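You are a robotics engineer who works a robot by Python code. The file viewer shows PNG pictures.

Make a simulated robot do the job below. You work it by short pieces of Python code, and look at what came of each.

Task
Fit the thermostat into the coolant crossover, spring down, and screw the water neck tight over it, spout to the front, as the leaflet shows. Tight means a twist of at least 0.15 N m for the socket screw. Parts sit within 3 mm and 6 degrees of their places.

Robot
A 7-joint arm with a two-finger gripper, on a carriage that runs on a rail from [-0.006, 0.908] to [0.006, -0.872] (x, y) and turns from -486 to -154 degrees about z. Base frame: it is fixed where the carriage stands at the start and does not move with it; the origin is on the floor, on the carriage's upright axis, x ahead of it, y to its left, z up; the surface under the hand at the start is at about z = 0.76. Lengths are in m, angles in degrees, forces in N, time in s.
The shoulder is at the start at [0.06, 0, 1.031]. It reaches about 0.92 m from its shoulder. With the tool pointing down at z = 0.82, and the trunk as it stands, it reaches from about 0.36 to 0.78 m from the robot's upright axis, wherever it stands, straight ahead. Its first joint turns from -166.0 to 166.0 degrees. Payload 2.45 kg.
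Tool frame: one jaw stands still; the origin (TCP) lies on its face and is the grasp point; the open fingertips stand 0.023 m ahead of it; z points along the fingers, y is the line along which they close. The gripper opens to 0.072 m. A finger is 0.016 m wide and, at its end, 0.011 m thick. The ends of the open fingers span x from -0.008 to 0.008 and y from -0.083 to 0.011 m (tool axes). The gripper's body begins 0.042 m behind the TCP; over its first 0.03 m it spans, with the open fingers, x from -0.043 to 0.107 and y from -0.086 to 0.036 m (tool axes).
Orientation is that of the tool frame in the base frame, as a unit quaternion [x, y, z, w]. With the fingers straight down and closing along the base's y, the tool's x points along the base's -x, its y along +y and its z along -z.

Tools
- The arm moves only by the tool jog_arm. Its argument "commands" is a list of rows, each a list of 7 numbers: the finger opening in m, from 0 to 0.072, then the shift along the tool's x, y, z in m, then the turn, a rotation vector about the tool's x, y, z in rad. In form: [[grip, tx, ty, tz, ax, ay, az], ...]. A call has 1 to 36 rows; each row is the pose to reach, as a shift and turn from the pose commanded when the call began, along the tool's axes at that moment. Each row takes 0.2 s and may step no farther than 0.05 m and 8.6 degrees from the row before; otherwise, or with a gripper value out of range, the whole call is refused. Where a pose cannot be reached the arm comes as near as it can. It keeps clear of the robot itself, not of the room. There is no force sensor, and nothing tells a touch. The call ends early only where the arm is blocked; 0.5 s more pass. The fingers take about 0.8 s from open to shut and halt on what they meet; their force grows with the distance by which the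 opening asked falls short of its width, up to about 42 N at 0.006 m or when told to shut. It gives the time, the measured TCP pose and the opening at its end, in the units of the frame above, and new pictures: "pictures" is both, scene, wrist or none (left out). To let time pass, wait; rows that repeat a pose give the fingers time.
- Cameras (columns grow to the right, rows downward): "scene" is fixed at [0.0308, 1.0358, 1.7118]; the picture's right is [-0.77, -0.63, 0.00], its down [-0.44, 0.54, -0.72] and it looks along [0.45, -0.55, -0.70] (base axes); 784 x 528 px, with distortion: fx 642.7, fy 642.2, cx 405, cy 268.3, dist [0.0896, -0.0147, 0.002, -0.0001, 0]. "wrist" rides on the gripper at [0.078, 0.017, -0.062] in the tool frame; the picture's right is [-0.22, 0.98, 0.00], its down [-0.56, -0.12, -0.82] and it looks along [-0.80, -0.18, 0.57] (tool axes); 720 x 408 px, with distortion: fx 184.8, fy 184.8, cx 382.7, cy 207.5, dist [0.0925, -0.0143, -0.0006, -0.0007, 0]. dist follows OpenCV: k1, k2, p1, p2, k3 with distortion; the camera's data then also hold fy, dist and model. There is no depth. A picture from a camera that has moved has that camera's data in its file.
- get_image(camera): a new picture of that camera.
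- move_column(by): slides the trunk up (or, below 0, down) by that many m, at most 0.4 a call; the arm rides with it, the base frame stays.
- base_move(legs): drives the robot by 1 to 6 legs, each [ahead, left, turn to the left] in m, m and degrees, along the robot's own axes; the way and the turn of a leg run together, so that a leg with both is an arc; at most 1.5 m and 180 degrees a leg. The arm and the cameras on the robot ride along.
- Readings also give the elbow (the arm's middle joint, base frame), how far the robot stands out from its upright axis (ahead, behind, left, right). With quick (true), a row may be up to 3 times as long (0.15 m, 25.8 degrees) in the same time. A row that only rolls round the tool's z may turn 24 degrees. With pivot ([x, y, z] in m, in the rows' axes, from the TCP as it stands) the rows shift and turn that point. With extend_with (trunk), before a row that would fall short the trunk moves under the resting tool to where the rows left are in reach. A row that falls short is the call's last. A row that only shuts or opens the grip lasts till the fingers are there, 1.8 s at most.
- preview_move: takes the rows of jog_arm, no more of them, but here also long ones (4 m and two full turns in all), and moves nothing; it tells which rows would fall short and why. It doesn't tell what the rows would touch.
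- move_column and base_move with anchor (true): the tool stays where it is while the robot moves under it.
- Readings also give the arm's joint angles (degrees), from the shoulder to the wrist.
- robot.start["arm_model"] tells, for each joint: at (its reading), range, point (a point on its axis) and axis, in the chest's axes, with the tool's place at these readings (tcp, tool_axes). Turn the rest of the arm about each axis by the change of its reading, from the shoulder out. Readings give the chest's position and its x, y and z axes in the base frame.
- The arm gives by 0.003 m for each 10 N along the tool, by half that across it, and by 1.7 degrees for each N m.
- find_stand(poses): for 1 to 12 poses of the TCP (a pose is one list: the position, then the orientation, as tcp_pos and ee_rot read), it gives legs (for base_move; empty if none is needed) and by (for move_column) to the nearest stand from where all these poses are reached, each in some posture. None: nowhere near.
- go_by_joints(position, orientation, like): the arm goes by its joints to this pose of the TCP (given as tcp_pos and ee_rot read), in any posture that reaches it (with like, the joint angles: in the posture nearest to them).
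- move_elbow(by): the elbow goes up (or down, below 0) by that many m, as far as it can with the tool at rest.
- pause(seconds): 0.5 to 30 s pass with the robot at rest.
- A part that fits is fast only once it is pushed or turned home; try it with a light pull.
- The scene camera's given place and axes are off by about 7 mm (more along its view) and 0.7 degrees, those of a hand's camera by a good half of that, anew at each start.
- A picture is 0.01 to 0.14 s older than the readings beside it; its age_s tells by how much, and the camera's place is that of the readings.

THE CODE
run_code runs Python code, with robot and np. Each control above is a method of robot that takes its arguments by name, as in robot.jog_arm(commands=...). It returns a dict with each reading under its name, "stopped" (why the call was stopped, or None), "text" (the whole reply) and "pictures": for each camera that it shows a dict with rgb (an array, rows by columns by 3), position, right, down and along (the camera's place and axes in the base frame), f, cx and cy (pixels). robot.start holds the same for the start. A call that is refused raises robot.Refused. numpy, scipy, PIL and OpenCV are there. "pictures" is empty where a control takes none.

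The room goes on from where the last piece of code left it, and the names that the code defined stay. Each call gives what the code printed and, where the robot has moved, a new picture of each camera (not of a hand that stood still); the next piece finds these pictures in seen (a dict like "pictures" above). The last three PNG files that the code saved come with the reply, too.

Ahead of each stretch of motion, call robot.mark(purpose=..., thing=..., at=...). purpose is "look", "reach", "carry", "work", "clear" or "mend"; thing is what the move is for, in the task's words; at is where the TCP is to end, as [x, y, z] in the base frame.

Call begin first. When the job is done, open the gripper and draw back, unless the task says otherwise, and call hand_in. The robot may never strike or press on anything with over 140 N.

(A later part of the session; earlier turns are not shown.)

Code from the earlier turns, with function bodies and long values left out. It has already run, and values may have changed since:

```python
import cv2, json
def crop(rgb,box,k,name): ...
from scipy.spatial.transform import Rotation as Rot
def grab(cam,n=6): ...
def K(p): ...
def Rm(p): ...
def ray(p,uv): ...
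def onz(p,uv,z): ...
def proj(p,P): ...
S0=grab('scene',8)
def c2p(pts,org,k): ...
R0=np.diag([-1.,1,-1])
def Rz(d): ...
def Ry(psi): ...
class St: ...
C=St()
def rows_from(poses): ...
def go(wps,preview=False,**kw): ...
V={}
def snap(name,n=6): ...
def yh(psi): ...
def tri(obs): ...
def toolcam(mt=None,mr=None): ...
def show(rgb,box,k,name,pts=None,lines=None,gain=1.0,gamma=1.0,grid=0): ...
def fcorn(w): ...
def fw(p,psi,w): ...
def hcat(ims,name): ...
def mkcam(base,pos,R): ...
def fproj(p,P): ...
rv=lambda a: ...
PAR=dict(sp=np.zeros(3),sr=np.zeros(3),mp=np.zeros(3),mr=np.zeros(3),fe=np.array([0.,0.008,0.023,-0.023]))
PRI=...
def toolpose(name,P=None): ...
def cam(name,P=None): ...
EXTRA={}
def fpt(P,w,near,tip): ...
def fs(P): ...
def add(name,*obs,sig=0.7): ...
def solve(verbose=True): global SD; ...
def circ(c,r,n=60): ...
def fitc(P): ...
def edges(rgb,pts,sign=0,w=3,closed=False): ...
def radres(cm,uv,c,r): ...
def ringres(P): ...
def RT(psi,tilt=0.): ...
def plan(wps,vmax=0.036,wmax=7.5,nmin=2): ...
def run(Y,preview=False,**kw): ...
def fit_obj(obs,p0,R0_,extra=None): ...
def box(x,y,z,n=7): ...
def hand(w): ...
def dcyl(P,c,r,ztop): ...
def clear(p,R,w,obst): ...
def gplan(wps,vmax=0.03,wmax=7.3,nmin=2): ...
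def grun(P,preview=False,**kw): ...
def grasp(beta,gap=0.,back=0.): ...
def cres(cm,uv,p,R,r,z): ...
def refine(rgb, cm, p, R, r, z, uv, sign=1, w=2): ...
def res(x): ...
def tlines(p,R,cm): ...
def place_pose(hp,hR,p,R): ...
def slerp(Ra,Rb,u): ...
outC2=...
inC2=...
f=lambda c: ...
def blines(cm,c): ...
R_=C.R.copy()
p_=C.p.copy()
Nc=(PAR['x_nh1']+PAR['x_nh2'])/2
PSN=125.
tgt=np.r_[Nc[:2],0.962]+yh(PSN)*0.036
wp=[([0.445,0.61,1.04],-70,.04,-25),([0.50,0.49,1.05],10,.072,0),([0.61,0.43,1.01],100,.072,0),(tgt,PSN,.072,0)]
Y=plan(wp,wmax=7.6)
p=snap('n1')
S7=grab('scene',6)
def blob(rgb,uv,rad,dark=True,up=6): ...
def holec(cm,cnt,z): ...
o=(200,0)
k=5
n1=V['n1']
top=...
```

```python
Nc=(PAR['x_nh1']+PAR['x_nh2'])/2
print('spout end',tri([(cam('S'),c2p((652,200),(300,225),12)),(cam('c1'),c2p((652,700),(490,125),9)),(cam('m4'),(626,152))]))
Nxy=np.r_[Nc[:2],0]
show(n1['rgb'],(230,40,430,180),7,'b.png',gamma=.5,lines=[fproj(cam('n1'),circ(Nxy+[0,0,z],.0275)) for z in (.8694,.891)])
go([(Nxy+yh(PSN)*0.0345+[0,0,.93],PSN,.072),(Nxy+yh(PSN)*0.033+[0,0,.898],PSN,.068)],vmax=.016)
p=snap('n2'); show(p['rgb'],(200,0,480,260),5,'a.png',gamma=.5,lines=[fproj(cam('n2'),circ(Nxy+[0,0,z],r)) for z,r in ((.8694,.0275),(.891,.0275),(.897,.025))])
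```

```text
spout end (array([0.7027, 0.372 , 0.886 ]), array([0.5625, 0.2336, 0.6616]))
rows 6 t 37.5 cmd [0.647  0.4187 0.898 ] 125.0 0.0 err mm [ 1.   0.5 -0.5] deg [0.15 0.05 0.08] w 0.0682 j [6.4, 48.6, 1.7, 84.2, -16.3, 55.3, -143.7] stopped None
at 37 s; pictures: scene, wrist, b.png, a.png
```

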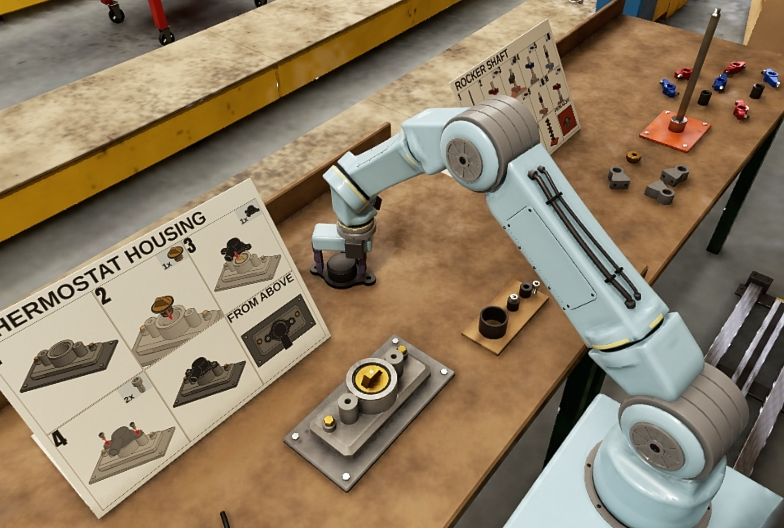

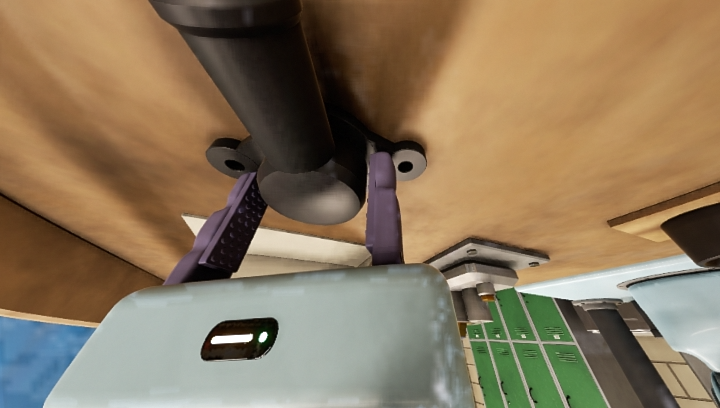

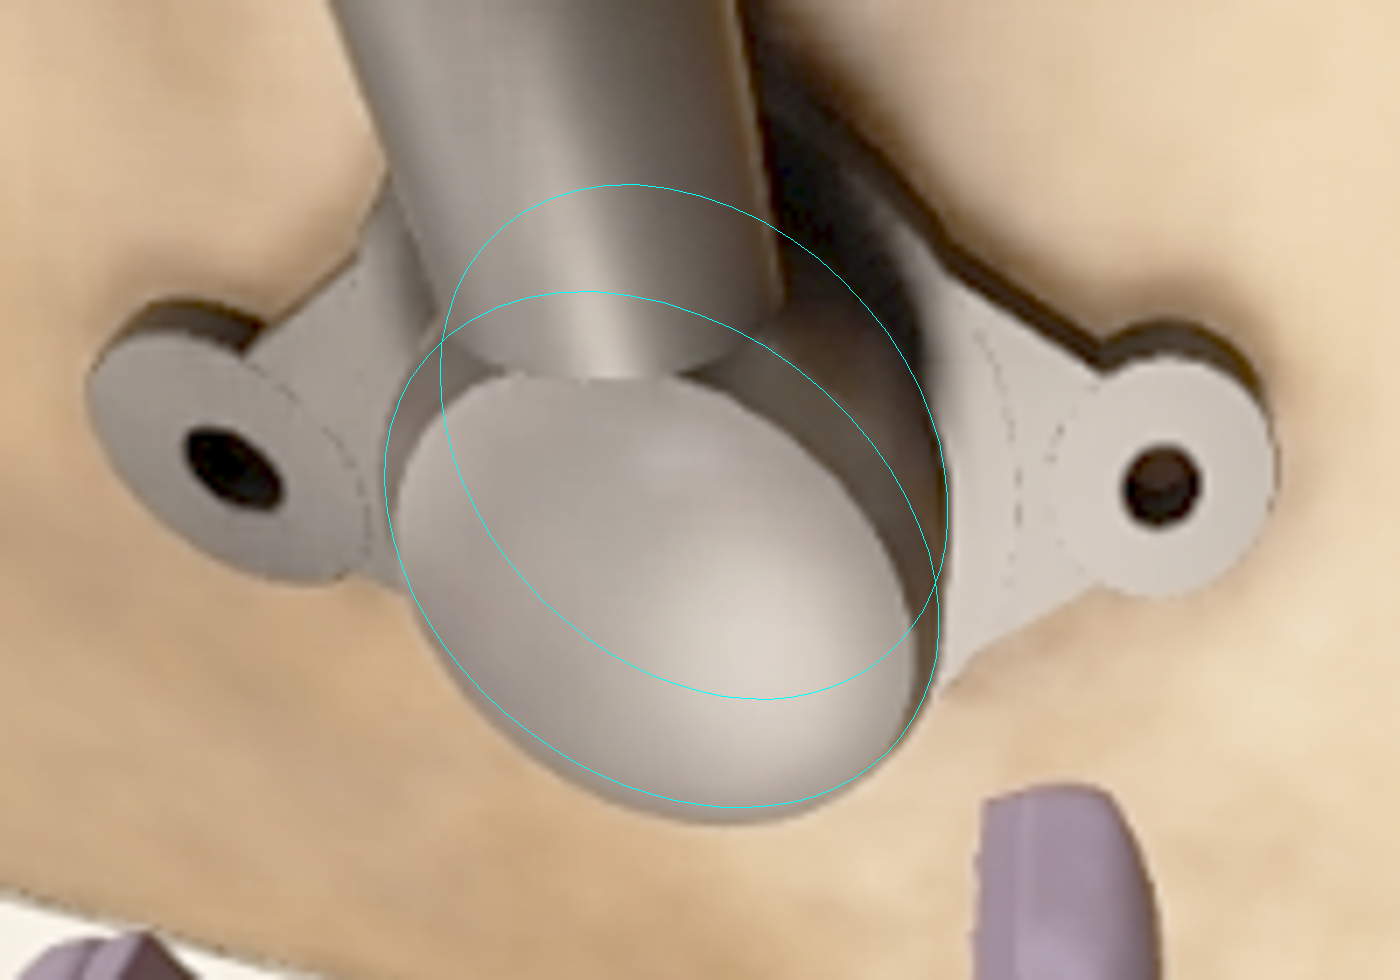

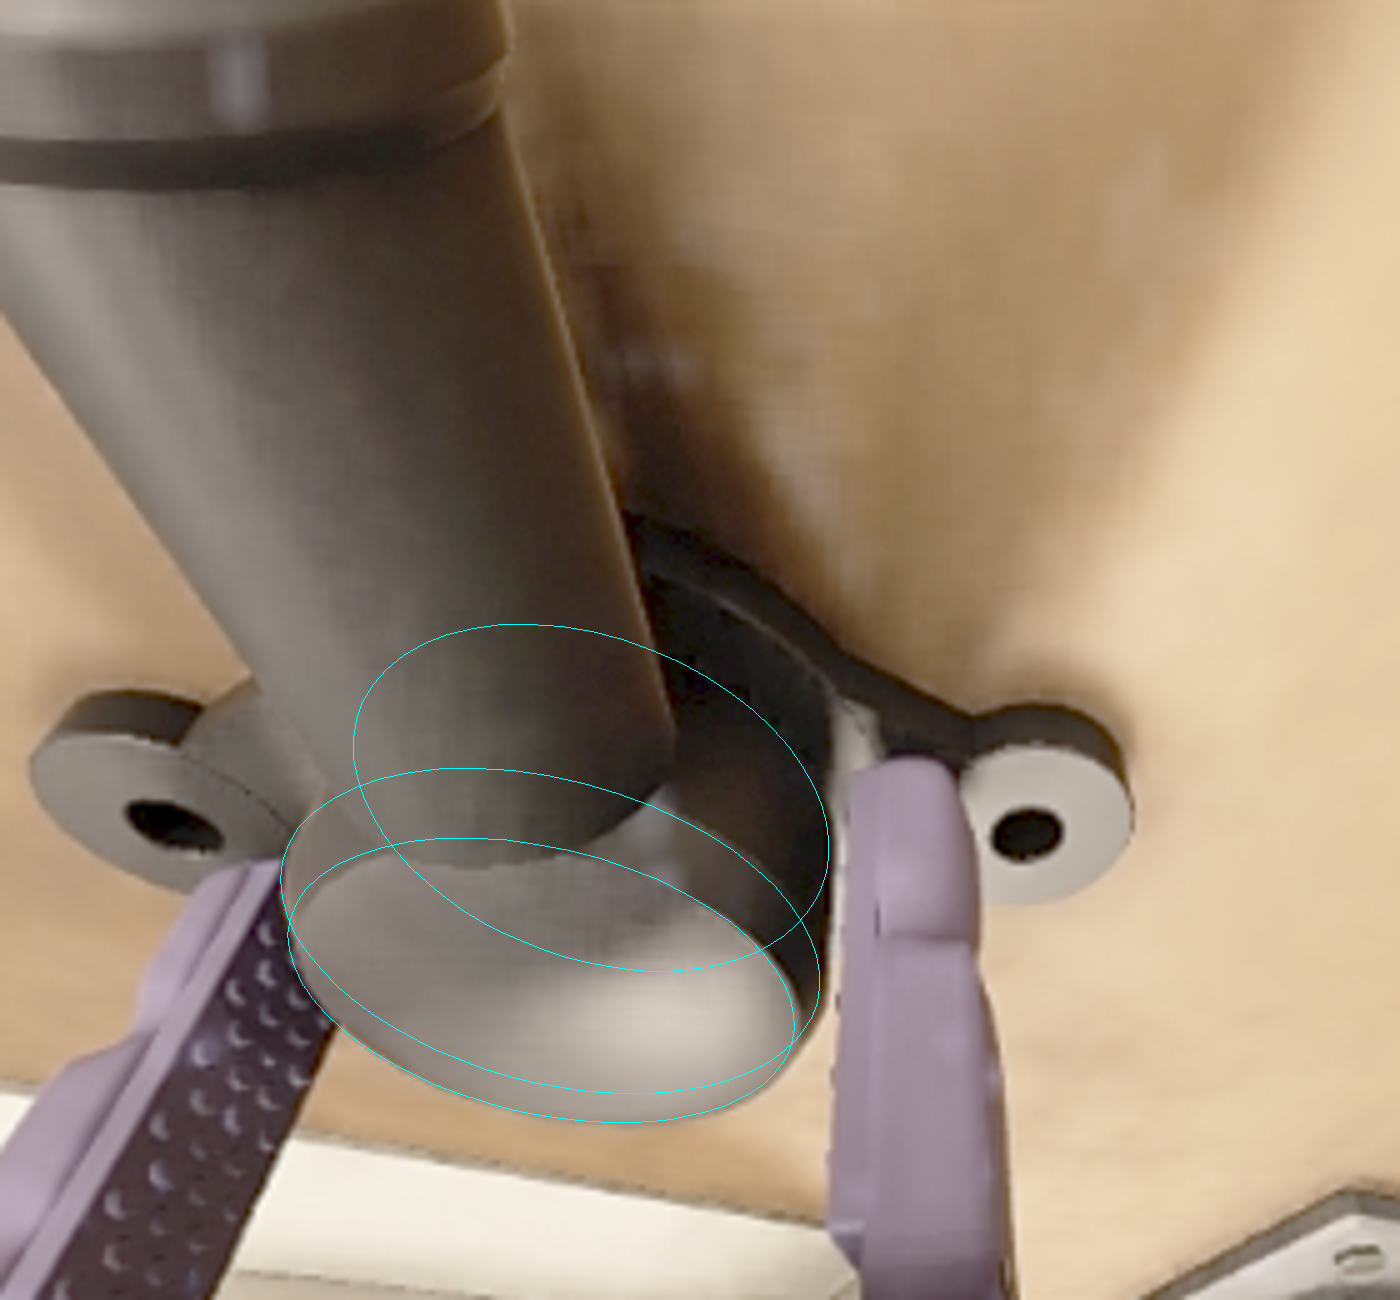

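```python
n2=V['n2']
for nm,uv in (('nh1',(1027,833)),('nh2',(175,828))):
    q,r,s=holec(cam('n2'),blob(n2['rgb'],c2p(uv,o,k),11),.8694); print(nm,q,c2p(uv,o,k),r,s); add(nm,('n2',q),sig=.3)
solve(False); print(PAR['v_n2'],PAR['mp'],PAR['x_nh1'],PAR['x_nh2'])
p,R=toolpose('n2'); ct=R.T@((PAR['x_nh1']+PAR['x_nh2'])/2-p); print(ct)
q=C.p+C.R@[ct[0],ct[1]+0.0277,0]+[0,0,-.002]
run([[*(C.p+q)/2,PSN,.064],[*q,PSN,.059],[*q,PSN,0.],[*q,PSN,0.]])
p=snap('n3'); show(p['rgb'],(190,100,450,260),5,'a.png',gamma=.5)
```

```text
nh1 [404.8805 166.6698] [405.  166.2] 0.0047034384533016955 6.819202658896089e-05
nh2 [234.7376 165.0076] [234.6 165.2] 0.004583213061571968 0.0004023276572831289
[ 0.0003 -0.      0.0001  0.0001 -0.0003  0.0001] [-0.0055  0.0047  0.0018] [0.6257 0.4172 0.8693] [0.7215 0.4582 0.8693]
[-0.0003 -0.0325  0.0288]
rows 4 t 38.8 cmd [0.6507 0.4217 0.896 ] 125.0 0.0 err mm [ 1.   0.3 -0.8] deg [ 0.15  0.05 -0.03] w 0.054 j [6.1, 49.1, 1.7, 83.3, -16.4, 55.7, -143.5] stopped None
at 39 s; pictures: scene, wrist, a.png
```

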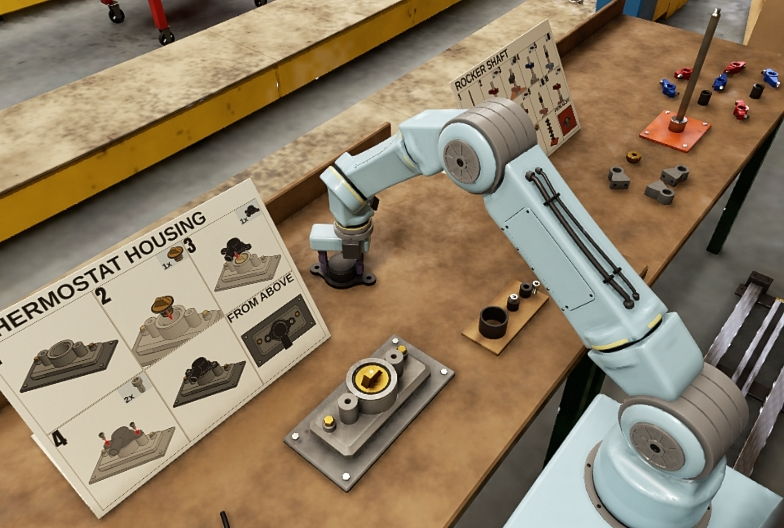

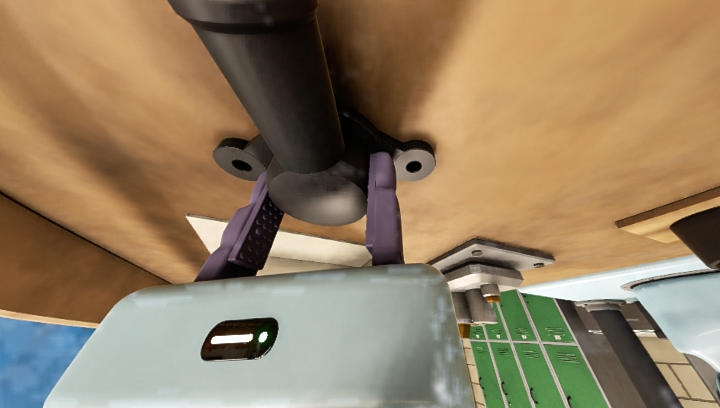

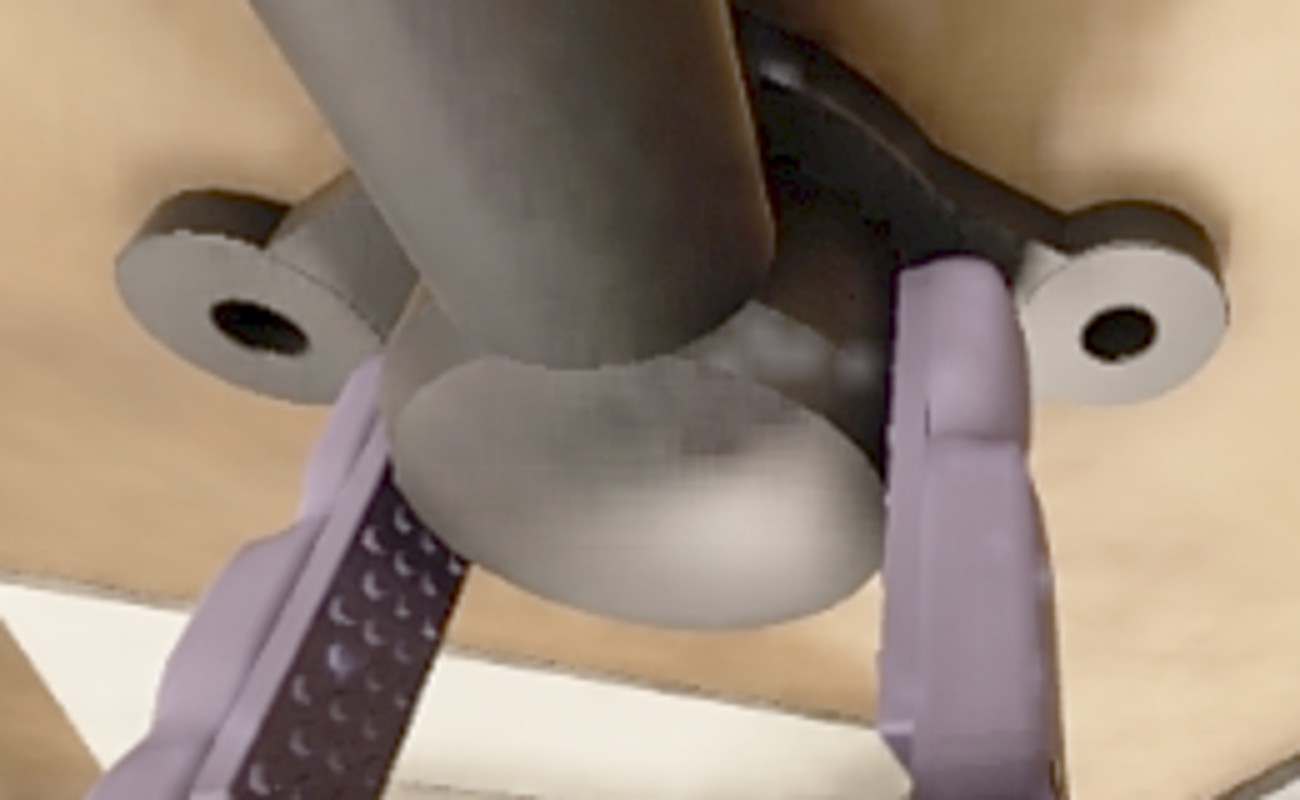

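```python
def inhand_holes(rgb,g1=(413.5,166.3),g2=(241.3,165),span=None):
    span=span or np.linalg.norm(PAR['x_bossL']-PAR['x_bossR']); cm=cam('T')
    c1=blob(rgb,g1,11); c2=blob(rgb,g2,12); z=.0267
    for i in range(4):
        a,ra,_=fitc(onz(cm,c1,z)); b,rb,_=fitc(onz(cm,c2,z)); d=np.linalg.norm(a-b)
        z=cm['position'][2]+(z-cm['position'][2])*span/d
    return np.r_[a,z],np.r_[b,z],ra,rb
h1,h2,ra,rb=inhand_holes(V['n3']['rgb']); print(h1,h2,ra,rb,(h1+h2)/2)
# flange thickness from the ear's near edge
cm=cam('T'); e=c2p([(1150,242),(1155,200)],(190,100),5); Xt=onz(cm,e[:1],h1[2])[0]
for t in (.005,.006,.007,.008): print(t,fproj(cm,Xt+[0,0,t]),e[1])
def neck_pose(h1,h2,BL,BR,dz):
    # h1 (still jaw's side) goes over the left boss
    a=np.degrees(np.arctan2(*(BL-BR)[[1,0]])); d=R0@(h1-h2); psi=a-np.degrees(np.arctan2(d[1],d[0]))
    return (BL+BR)/2+[0,0,dz]-Ry(psi)@((h1+h2)/2),psi
pn,psn=neck_pose(h1,h2,PAR['x_bossL'],PAR['x_bossR'],.006+.028); print(pn,psn)
wp=[(C.p+[-.003,0,.04],PSN-2,0),([.58,.45,1.01],95,0),([.47,.58,1.025],35,0),(pn,psn,0)]
Y=plan(wp,vmax=.025,wmax=7); print(len(Y)); run(Y,True)
robot.mark(purpose='carry',thing='water neck',at=list(pn-[0,0,.028]))
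run(Y)
p=snap('n4'); show(p['rgb'],(190,40,470,260),5,'a.png',gamma=.6)
S8=grab('scene',6); show(S8['rgb'],(320,310,430,430),9,'b.png',gamma=.8)
```

```text
[-0.0108  0.0237  0.0274] [ 0.0106 -0.0782  0.0274] 0.004714673816465628 0.004561969119515835 [-0.0001 -0.0273  0.0274]
0.005 [[418.6666 142.3668]] [420.6 139.6]
0.006 [[418.486  141.2725]] [420.6 139.6]
0.007 [[418.3074 140.1886]] [420.6 139.6]
0.008 [[418.1307 139.1149]] [420.6 139.6]
[0.4297 0.6473 0.9962] 12.632812427797688
21
every row is in reach
rows 21 t 43.4 cmd [0.4297 0.6473 0.9962] 12.63 0.0 err mm [-0.2  0.2 -1.6] deg [ 0.11  0.01 -0.  ] w 0.054 j [-43.1, 20.9, -22.4, 120.1, -0.5, 47.7, -11.9] stopped None
at 43 s; pictures: scene, wrist, a.png, b.png
```

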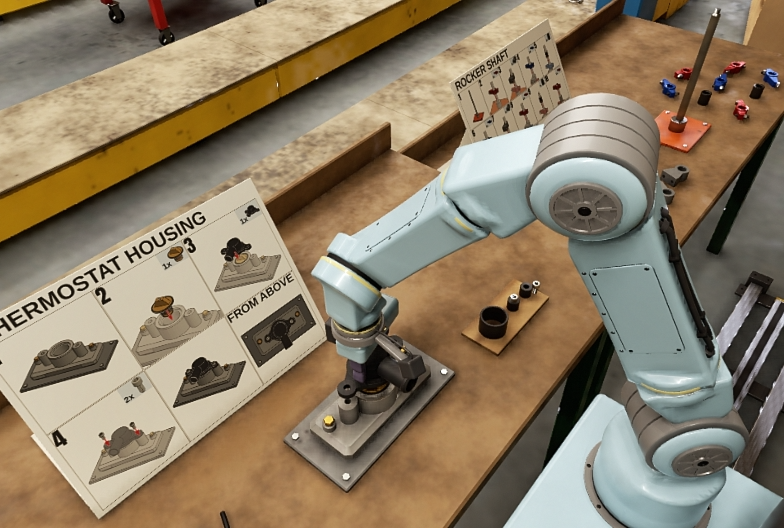

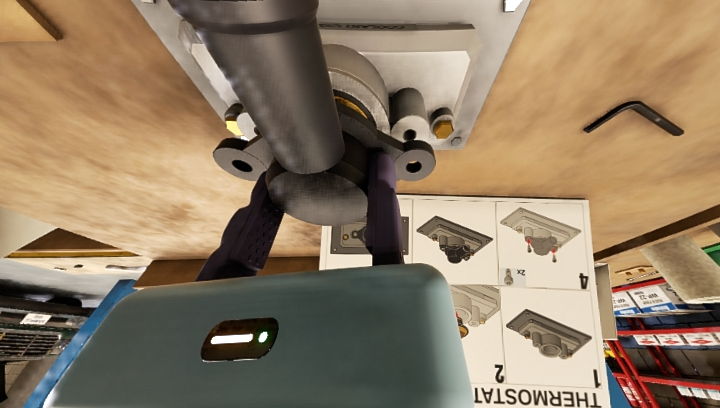

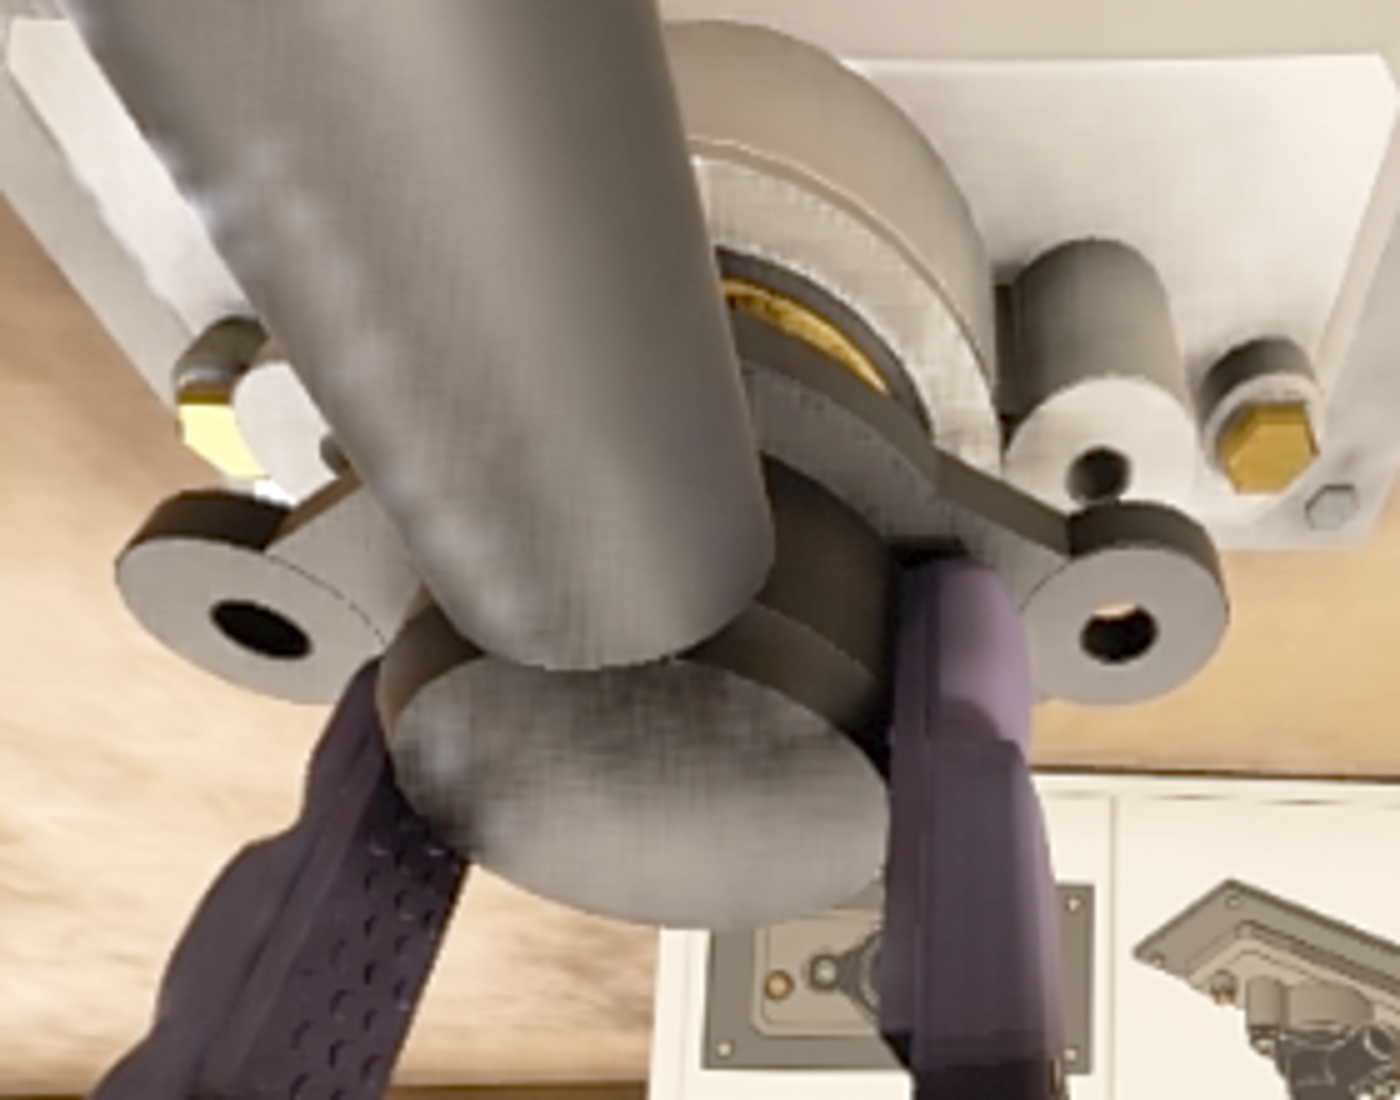

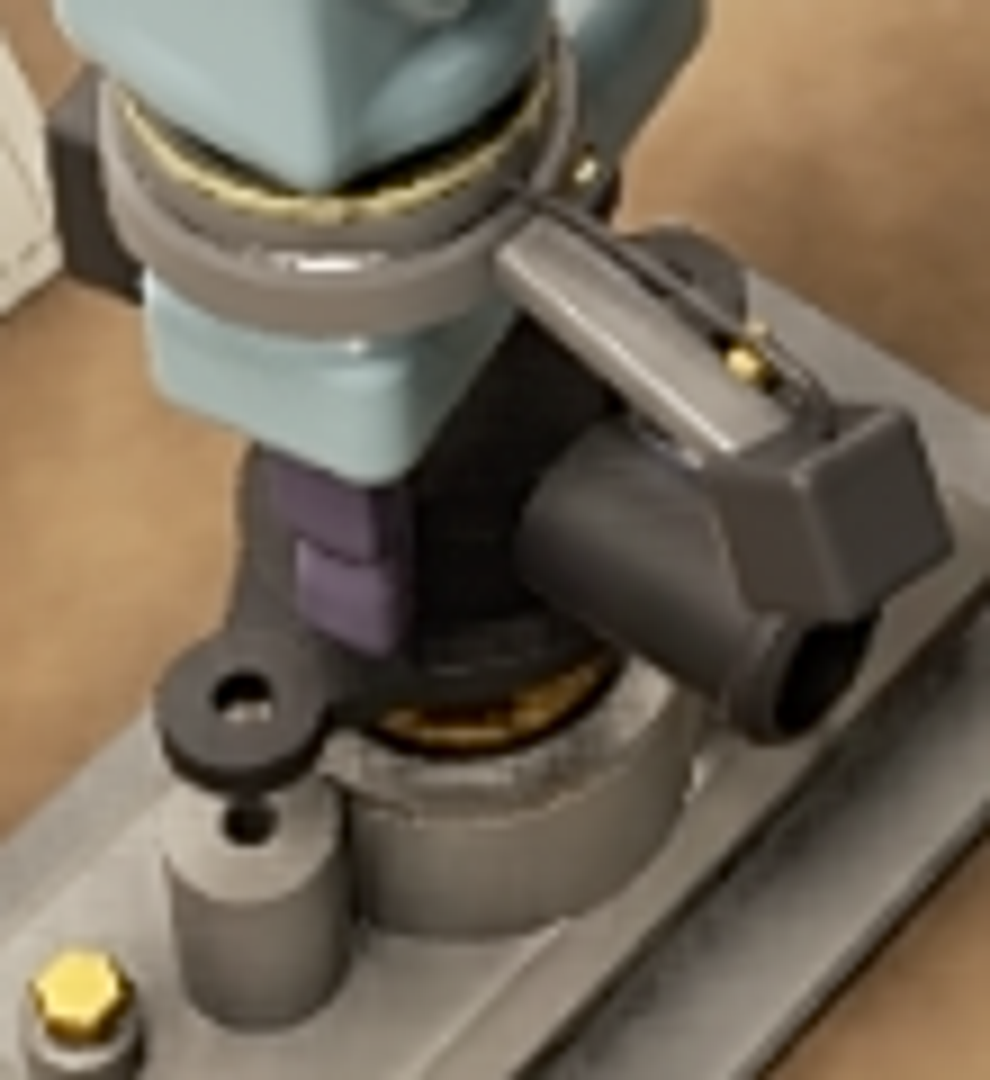

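```python
n4=V['n4'];o=(190,40);k=5
show(S0['rgb'],(278,400,368,495),12,'b.png')
q,r,s=holec(cam('n4'),blob(n4['rgb'],(409.6,134.6),7),.9348); print(q,r,s)
add('bossL',('n4',c2p((1100,475),o,k)),sig=.3)
add('brassL',('n4',c2p((1268,449),o,k)),('S',c2p((215,808),(305,330),9)),sig=.5)
add('boltC',('n4',c2p((1331,508),o,k)),('S',tuple(blob(S0['rgb'],(295,436),6,False).mean(0))),sig=.5)
rimN4=c2p([(705,155),(780,175),(860,222),(930,290),(975,360),(998,430)],o,k)
bRedge=c2p([(232,410),(240,380),(265,362),(245,445),(270,480)],o,k); bLedge=c2p([(1006,460),(1020,420),(1060,388),(1110,376),(1160,392),(1190,430),(1197,480)],o,k)
PAR['r_boss']=np.array([.0145])
EXTRA['n4']=lambda P:np.r_[radres(cam('n4',P),rimN4,P['x_bore'],P['r_bore'][0])/.7,radres(cam('n4',P),bRedge,P['x_bossR'],P['r_boss'][0])/.7,radres(cam('n4',P),bLedge,P['x_bossL'],P['r_boss'][0])/.7,
   radres(cam('n4',P),c2p([(321,450),(330,436),(332,468)],o,k),P['x_bossR'],.0048)/.7,
   radres(cam('c2',P),outC2,P['x_bore'],P['r_bore'][0])/.7,radres(cam('c2',P),inC2,P['x_bore']-[0,0,P['r_bore'][2]],P['r_bore'][1])/.9]
solve(False)
for kk in ('mp','mr','v_n4','v_c2','v_c1','x_bossL','x_bossR','r_boss'): print(kk,PAR[kk],np.round(SD[kk]*1e3,2))
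h1,h2,ra,rb=inhand_holes(V['n3']['rgb']); p,R=toolpose('n4'); print(h1,h2)
print('L',R.T@(PAR['x_bossL']-p)-h1,'R',R.T@(PAR['x_bossR']-p)-h2, 'rot',Rot.from_matrix(R@C.R.T).as_rotvec(degrees=True))
cm=cam('n4');tcm=cam('T')
show(n4['rgb'],(200,60,460,190),6,'a.png',gamma=.7,lines=[fproj(cm,circ(PAR[n],r)) for n in('x_bossL','x_bossR') for r in (.0048,PAR['r_boss'][0])]+[fproj(cm,circ(PAR['x_bore'],PAR['r_bore'][0]))]+[fproj(tcm,circ(h+[0,0,z],r)) for h in(h1,h2) for r,z in((.0047,0),(.015,0),(.015,.007))])
```

```text
[410.4988 136.7367] 0.0052438874535648385 0.0011316802993586999
mp [-0.0055  0.0047  0.0018] [0.44 0.35 0.65]
mr [-0.0004 -0.004  -0.0102] [1.9  2.42 2.31]
v_n4 [-0.0002 -0.0002 -0.0003  0.     -0.     -0.0001] [0.43 0.39 0.44 1.45 1.48 1.45]
v_c2 [-0.0001  0.0004  0.0012  0.      0.0003 -0.    ] [0.44 0.56 0.53 1.19 1.19 1.2 ]
v_c1 [ 0.0008 -0.0003  0.0001 -0.     -0.0001 -0.0002] [0.46 0.42 0.52 1.17 1.15 1.12]
x_bossL [0.4355 0.6729 0.9349] [0.48 0.45 0.72]
x_bossR [0.4366 0.5687 0.9348] [0.4  0.48 0.71]
r_boss [0.0142] [0.2]
[-0.0107  0.0237  0.0274] [ 0.0106 -0.0783  0.0274]
L [-0.0006  0.0001  0.0336] R [-0.0002  0.0002  0.0336] rot [ 0.0179 -0.101  -0.0169]
at 43 s; pictures: b.png, a.png
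```

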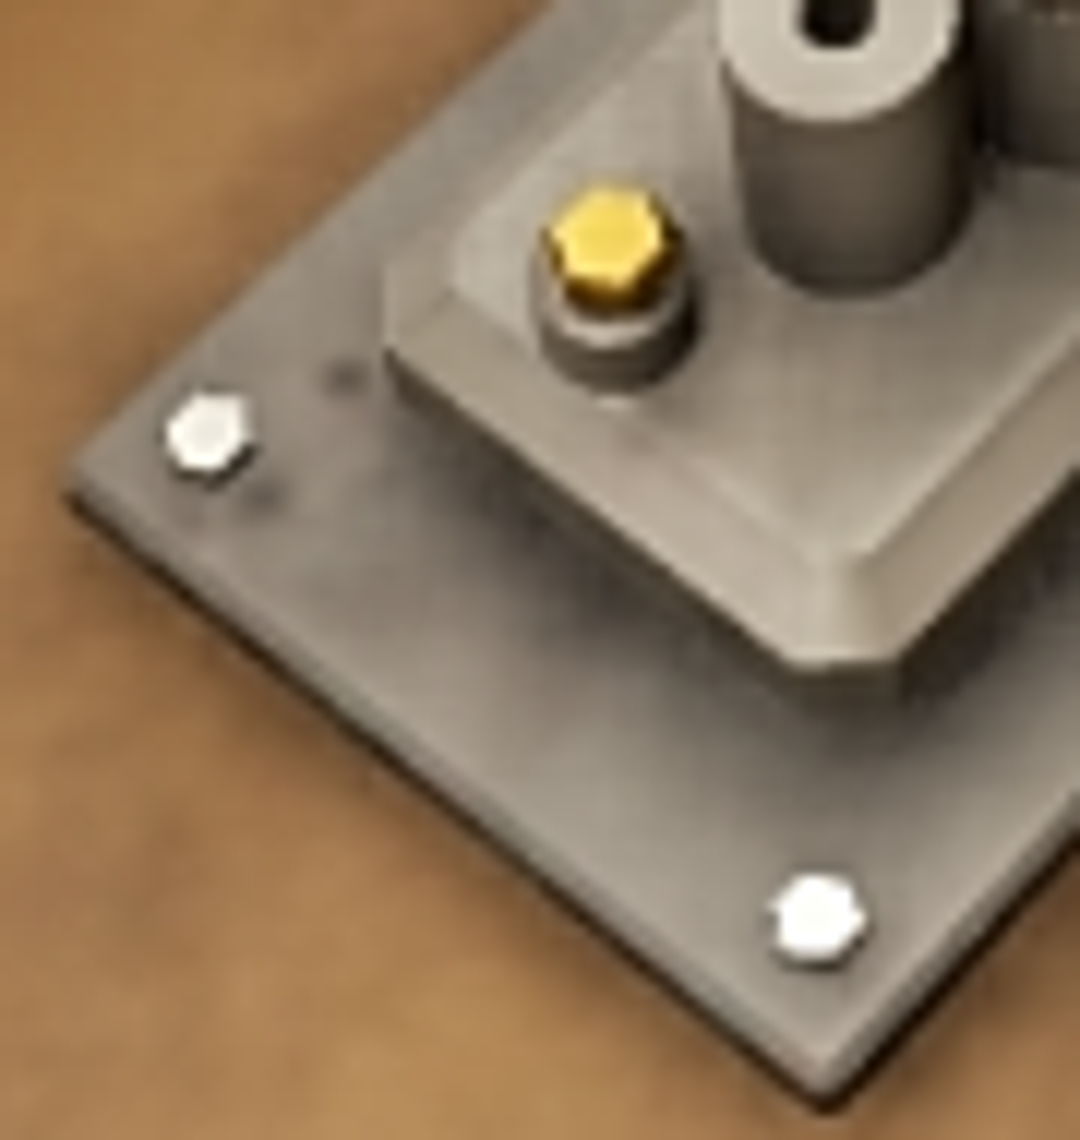

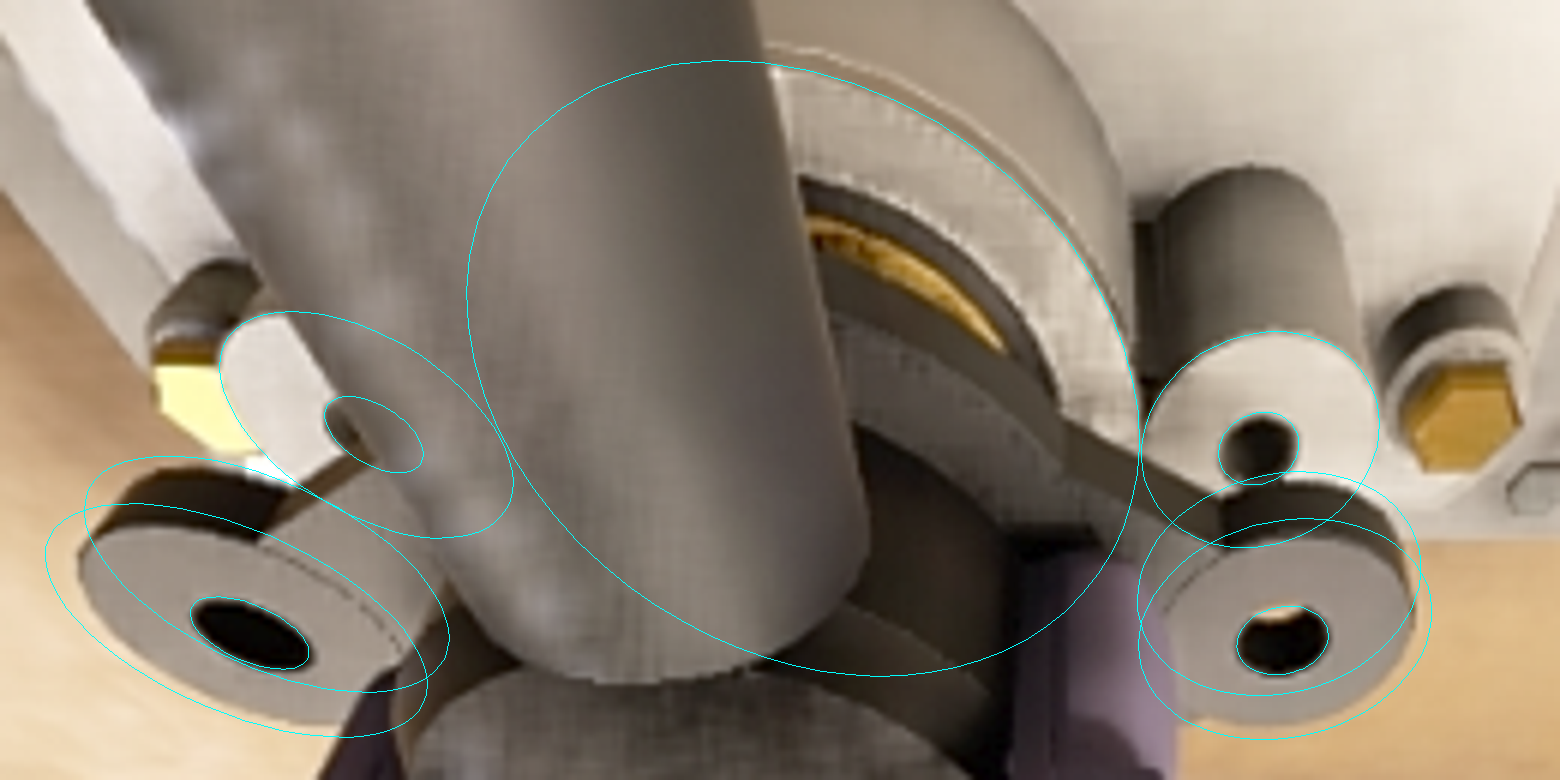

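```python
h2=onz(tcm,[(241.7,165.5)],h1[2])[0]; print(h2)
dL=R.T@(PAR['x_bossL']-p)-h1; dR=R.T@(PAR['x_bossR']-p)-h2; print(dL,dR)
d=(dL+dR)/2; dpsi=np.degrees((dL[0]-dR[0])/.104); print(dpsi)
go([(C.p+C.R@[d[0],d[1],0]+[0,0,-.0235],C.psi,0)],vmax=.008)
n5=snap('n5'); cm=cam('n5')
def nl(cm): return [fproj(cm,circ(PAR[n],r)) for n in('x_bossL','x_bossR') for r in (PAR['r_boss'][0],)]+[fproj(cm,circ(PAR['x_bore'],PAR['r_bore'][0]))]
show(n5['rgb'],(200,80,470,200),6,'a.png',gamma=.7,lines=nl(cm),pts=fproj(cm,[PAR['x_brassL'],PAR['x_boltC']]))
S8=grab('scene',6); show(S8['rgb'],(320,350,410,435),11,'b.png',gamma=.7)
```

```text
[ 0.0104 -0.0783  0.0274]
[-0.0006  0.0001  0.0336] [-0.      0.0002  0.0336]
-0.3422260715312554
rows 4 t 44.5 cmd [0.43   0.6475 0.9727] 12.63 0.0 err mm [-0.4 -0.7 -1. ] deg [0.11 0.01 0.11] w 0.054 j [-41.9, 23.5, -21.1, 121.3, 2.5, 43.5, -12.3] stopped None
at 45 s; pictures: scene, wrist, a.png, b.png
```

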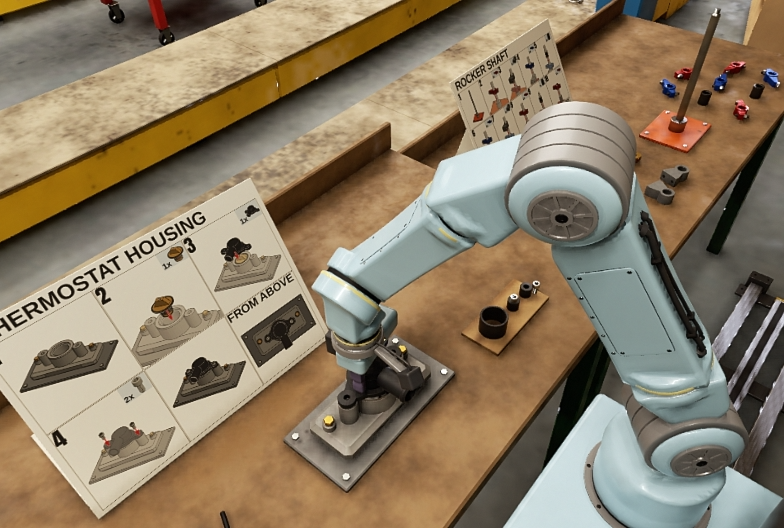

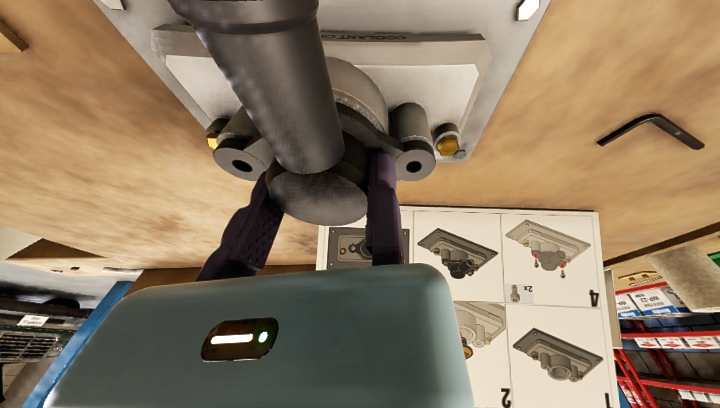

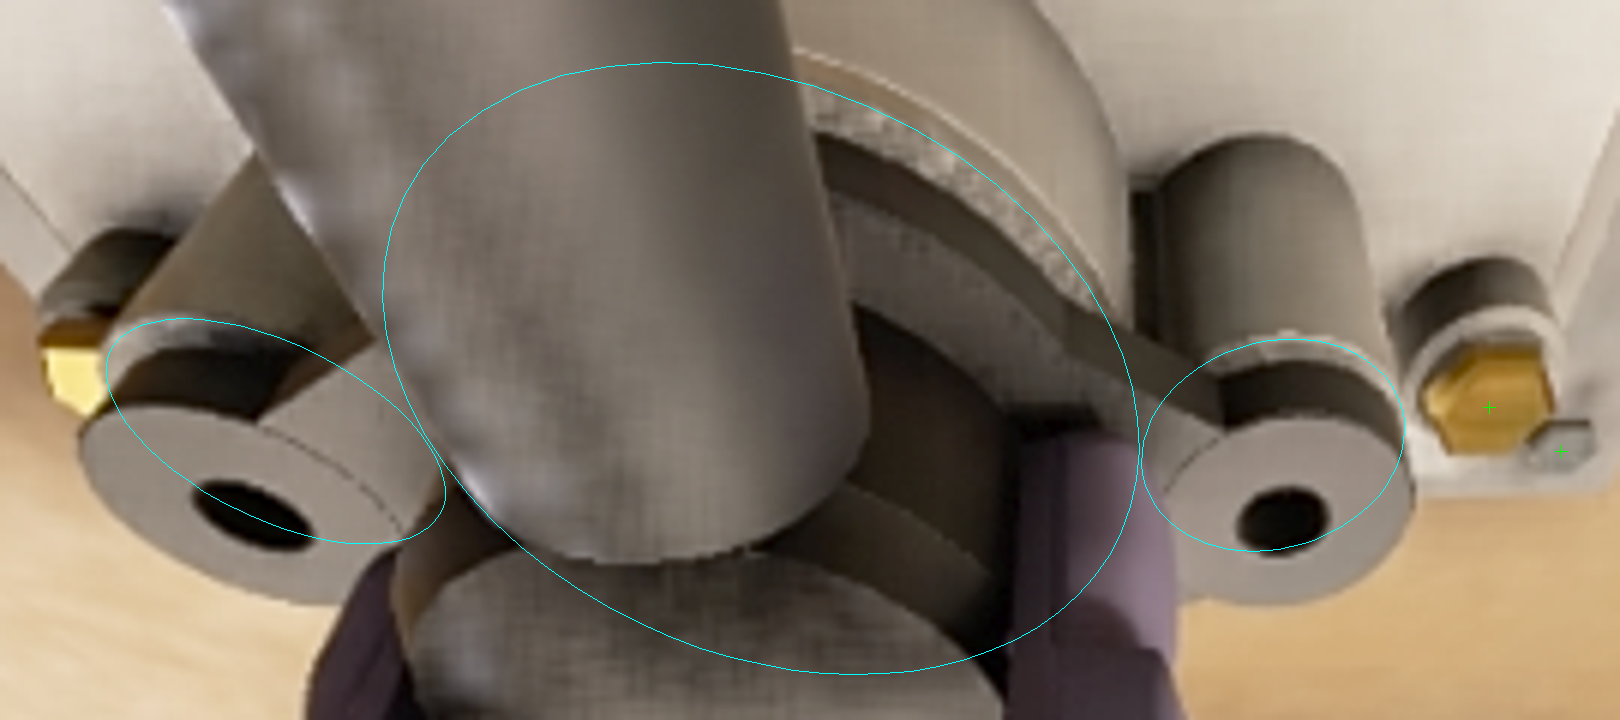

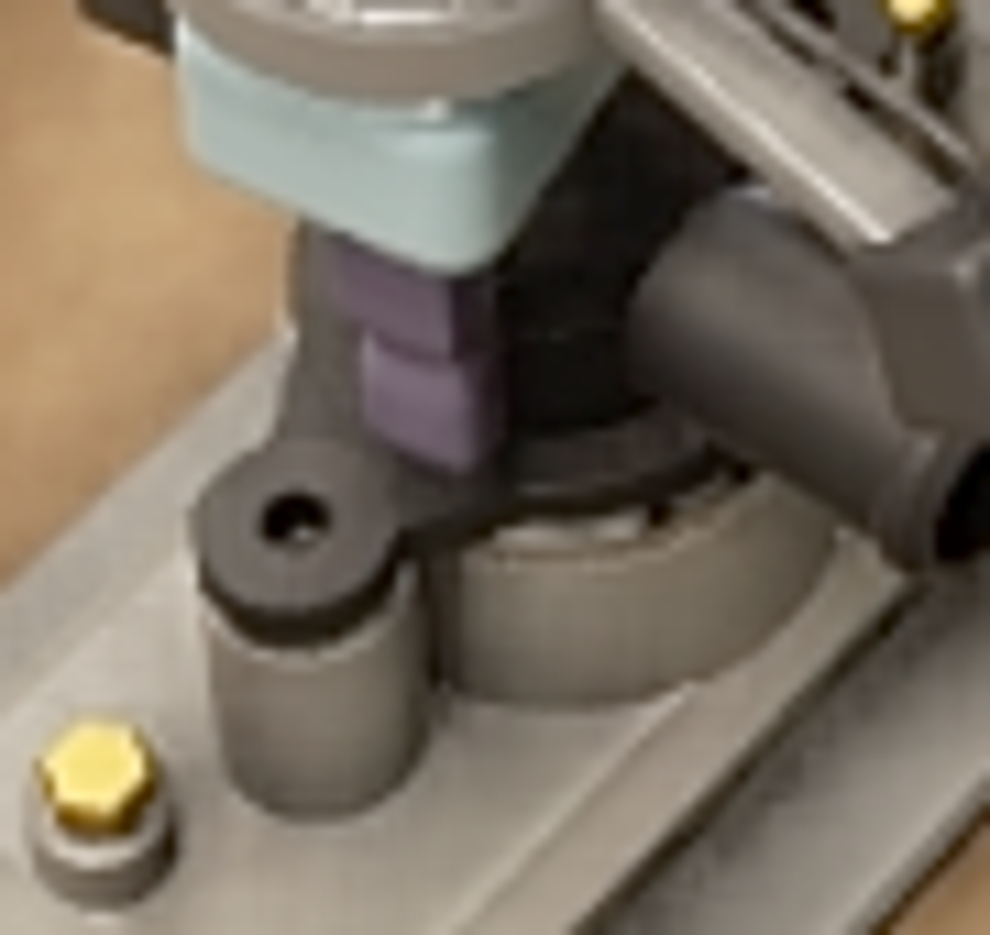

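```python
go([(C.p+[0,0,-.0042],C.psi,0)],vmax=.003)
n6=snap('n6'); cm=cam('n6')
show(n6['rgb'],(200,80,470,200),6,'a.png',gamma=.7,lines=nl(cm),pts=fproj(cm,[PAR['x_brassL'],PAR['x_boltC']]))
S8=grab('scene',6); show(S8['rgb'],(320,350,410,435),11,'b.png',gamma=.7)
```

```text
rows 2 t 45.3 cmd [0.43   0.6475 0.9685] 12.63 0.0 err mm [-1.2 -0.1  2.4] deg [ 0.01 -0.11  0.11] w 0.054 j [-41.9, 23.6, -21.0, 121.4, 2.5, 43.2, -12.2] stopped None
at 45 s; pictures: scene, wrist, a.png, b.png
```

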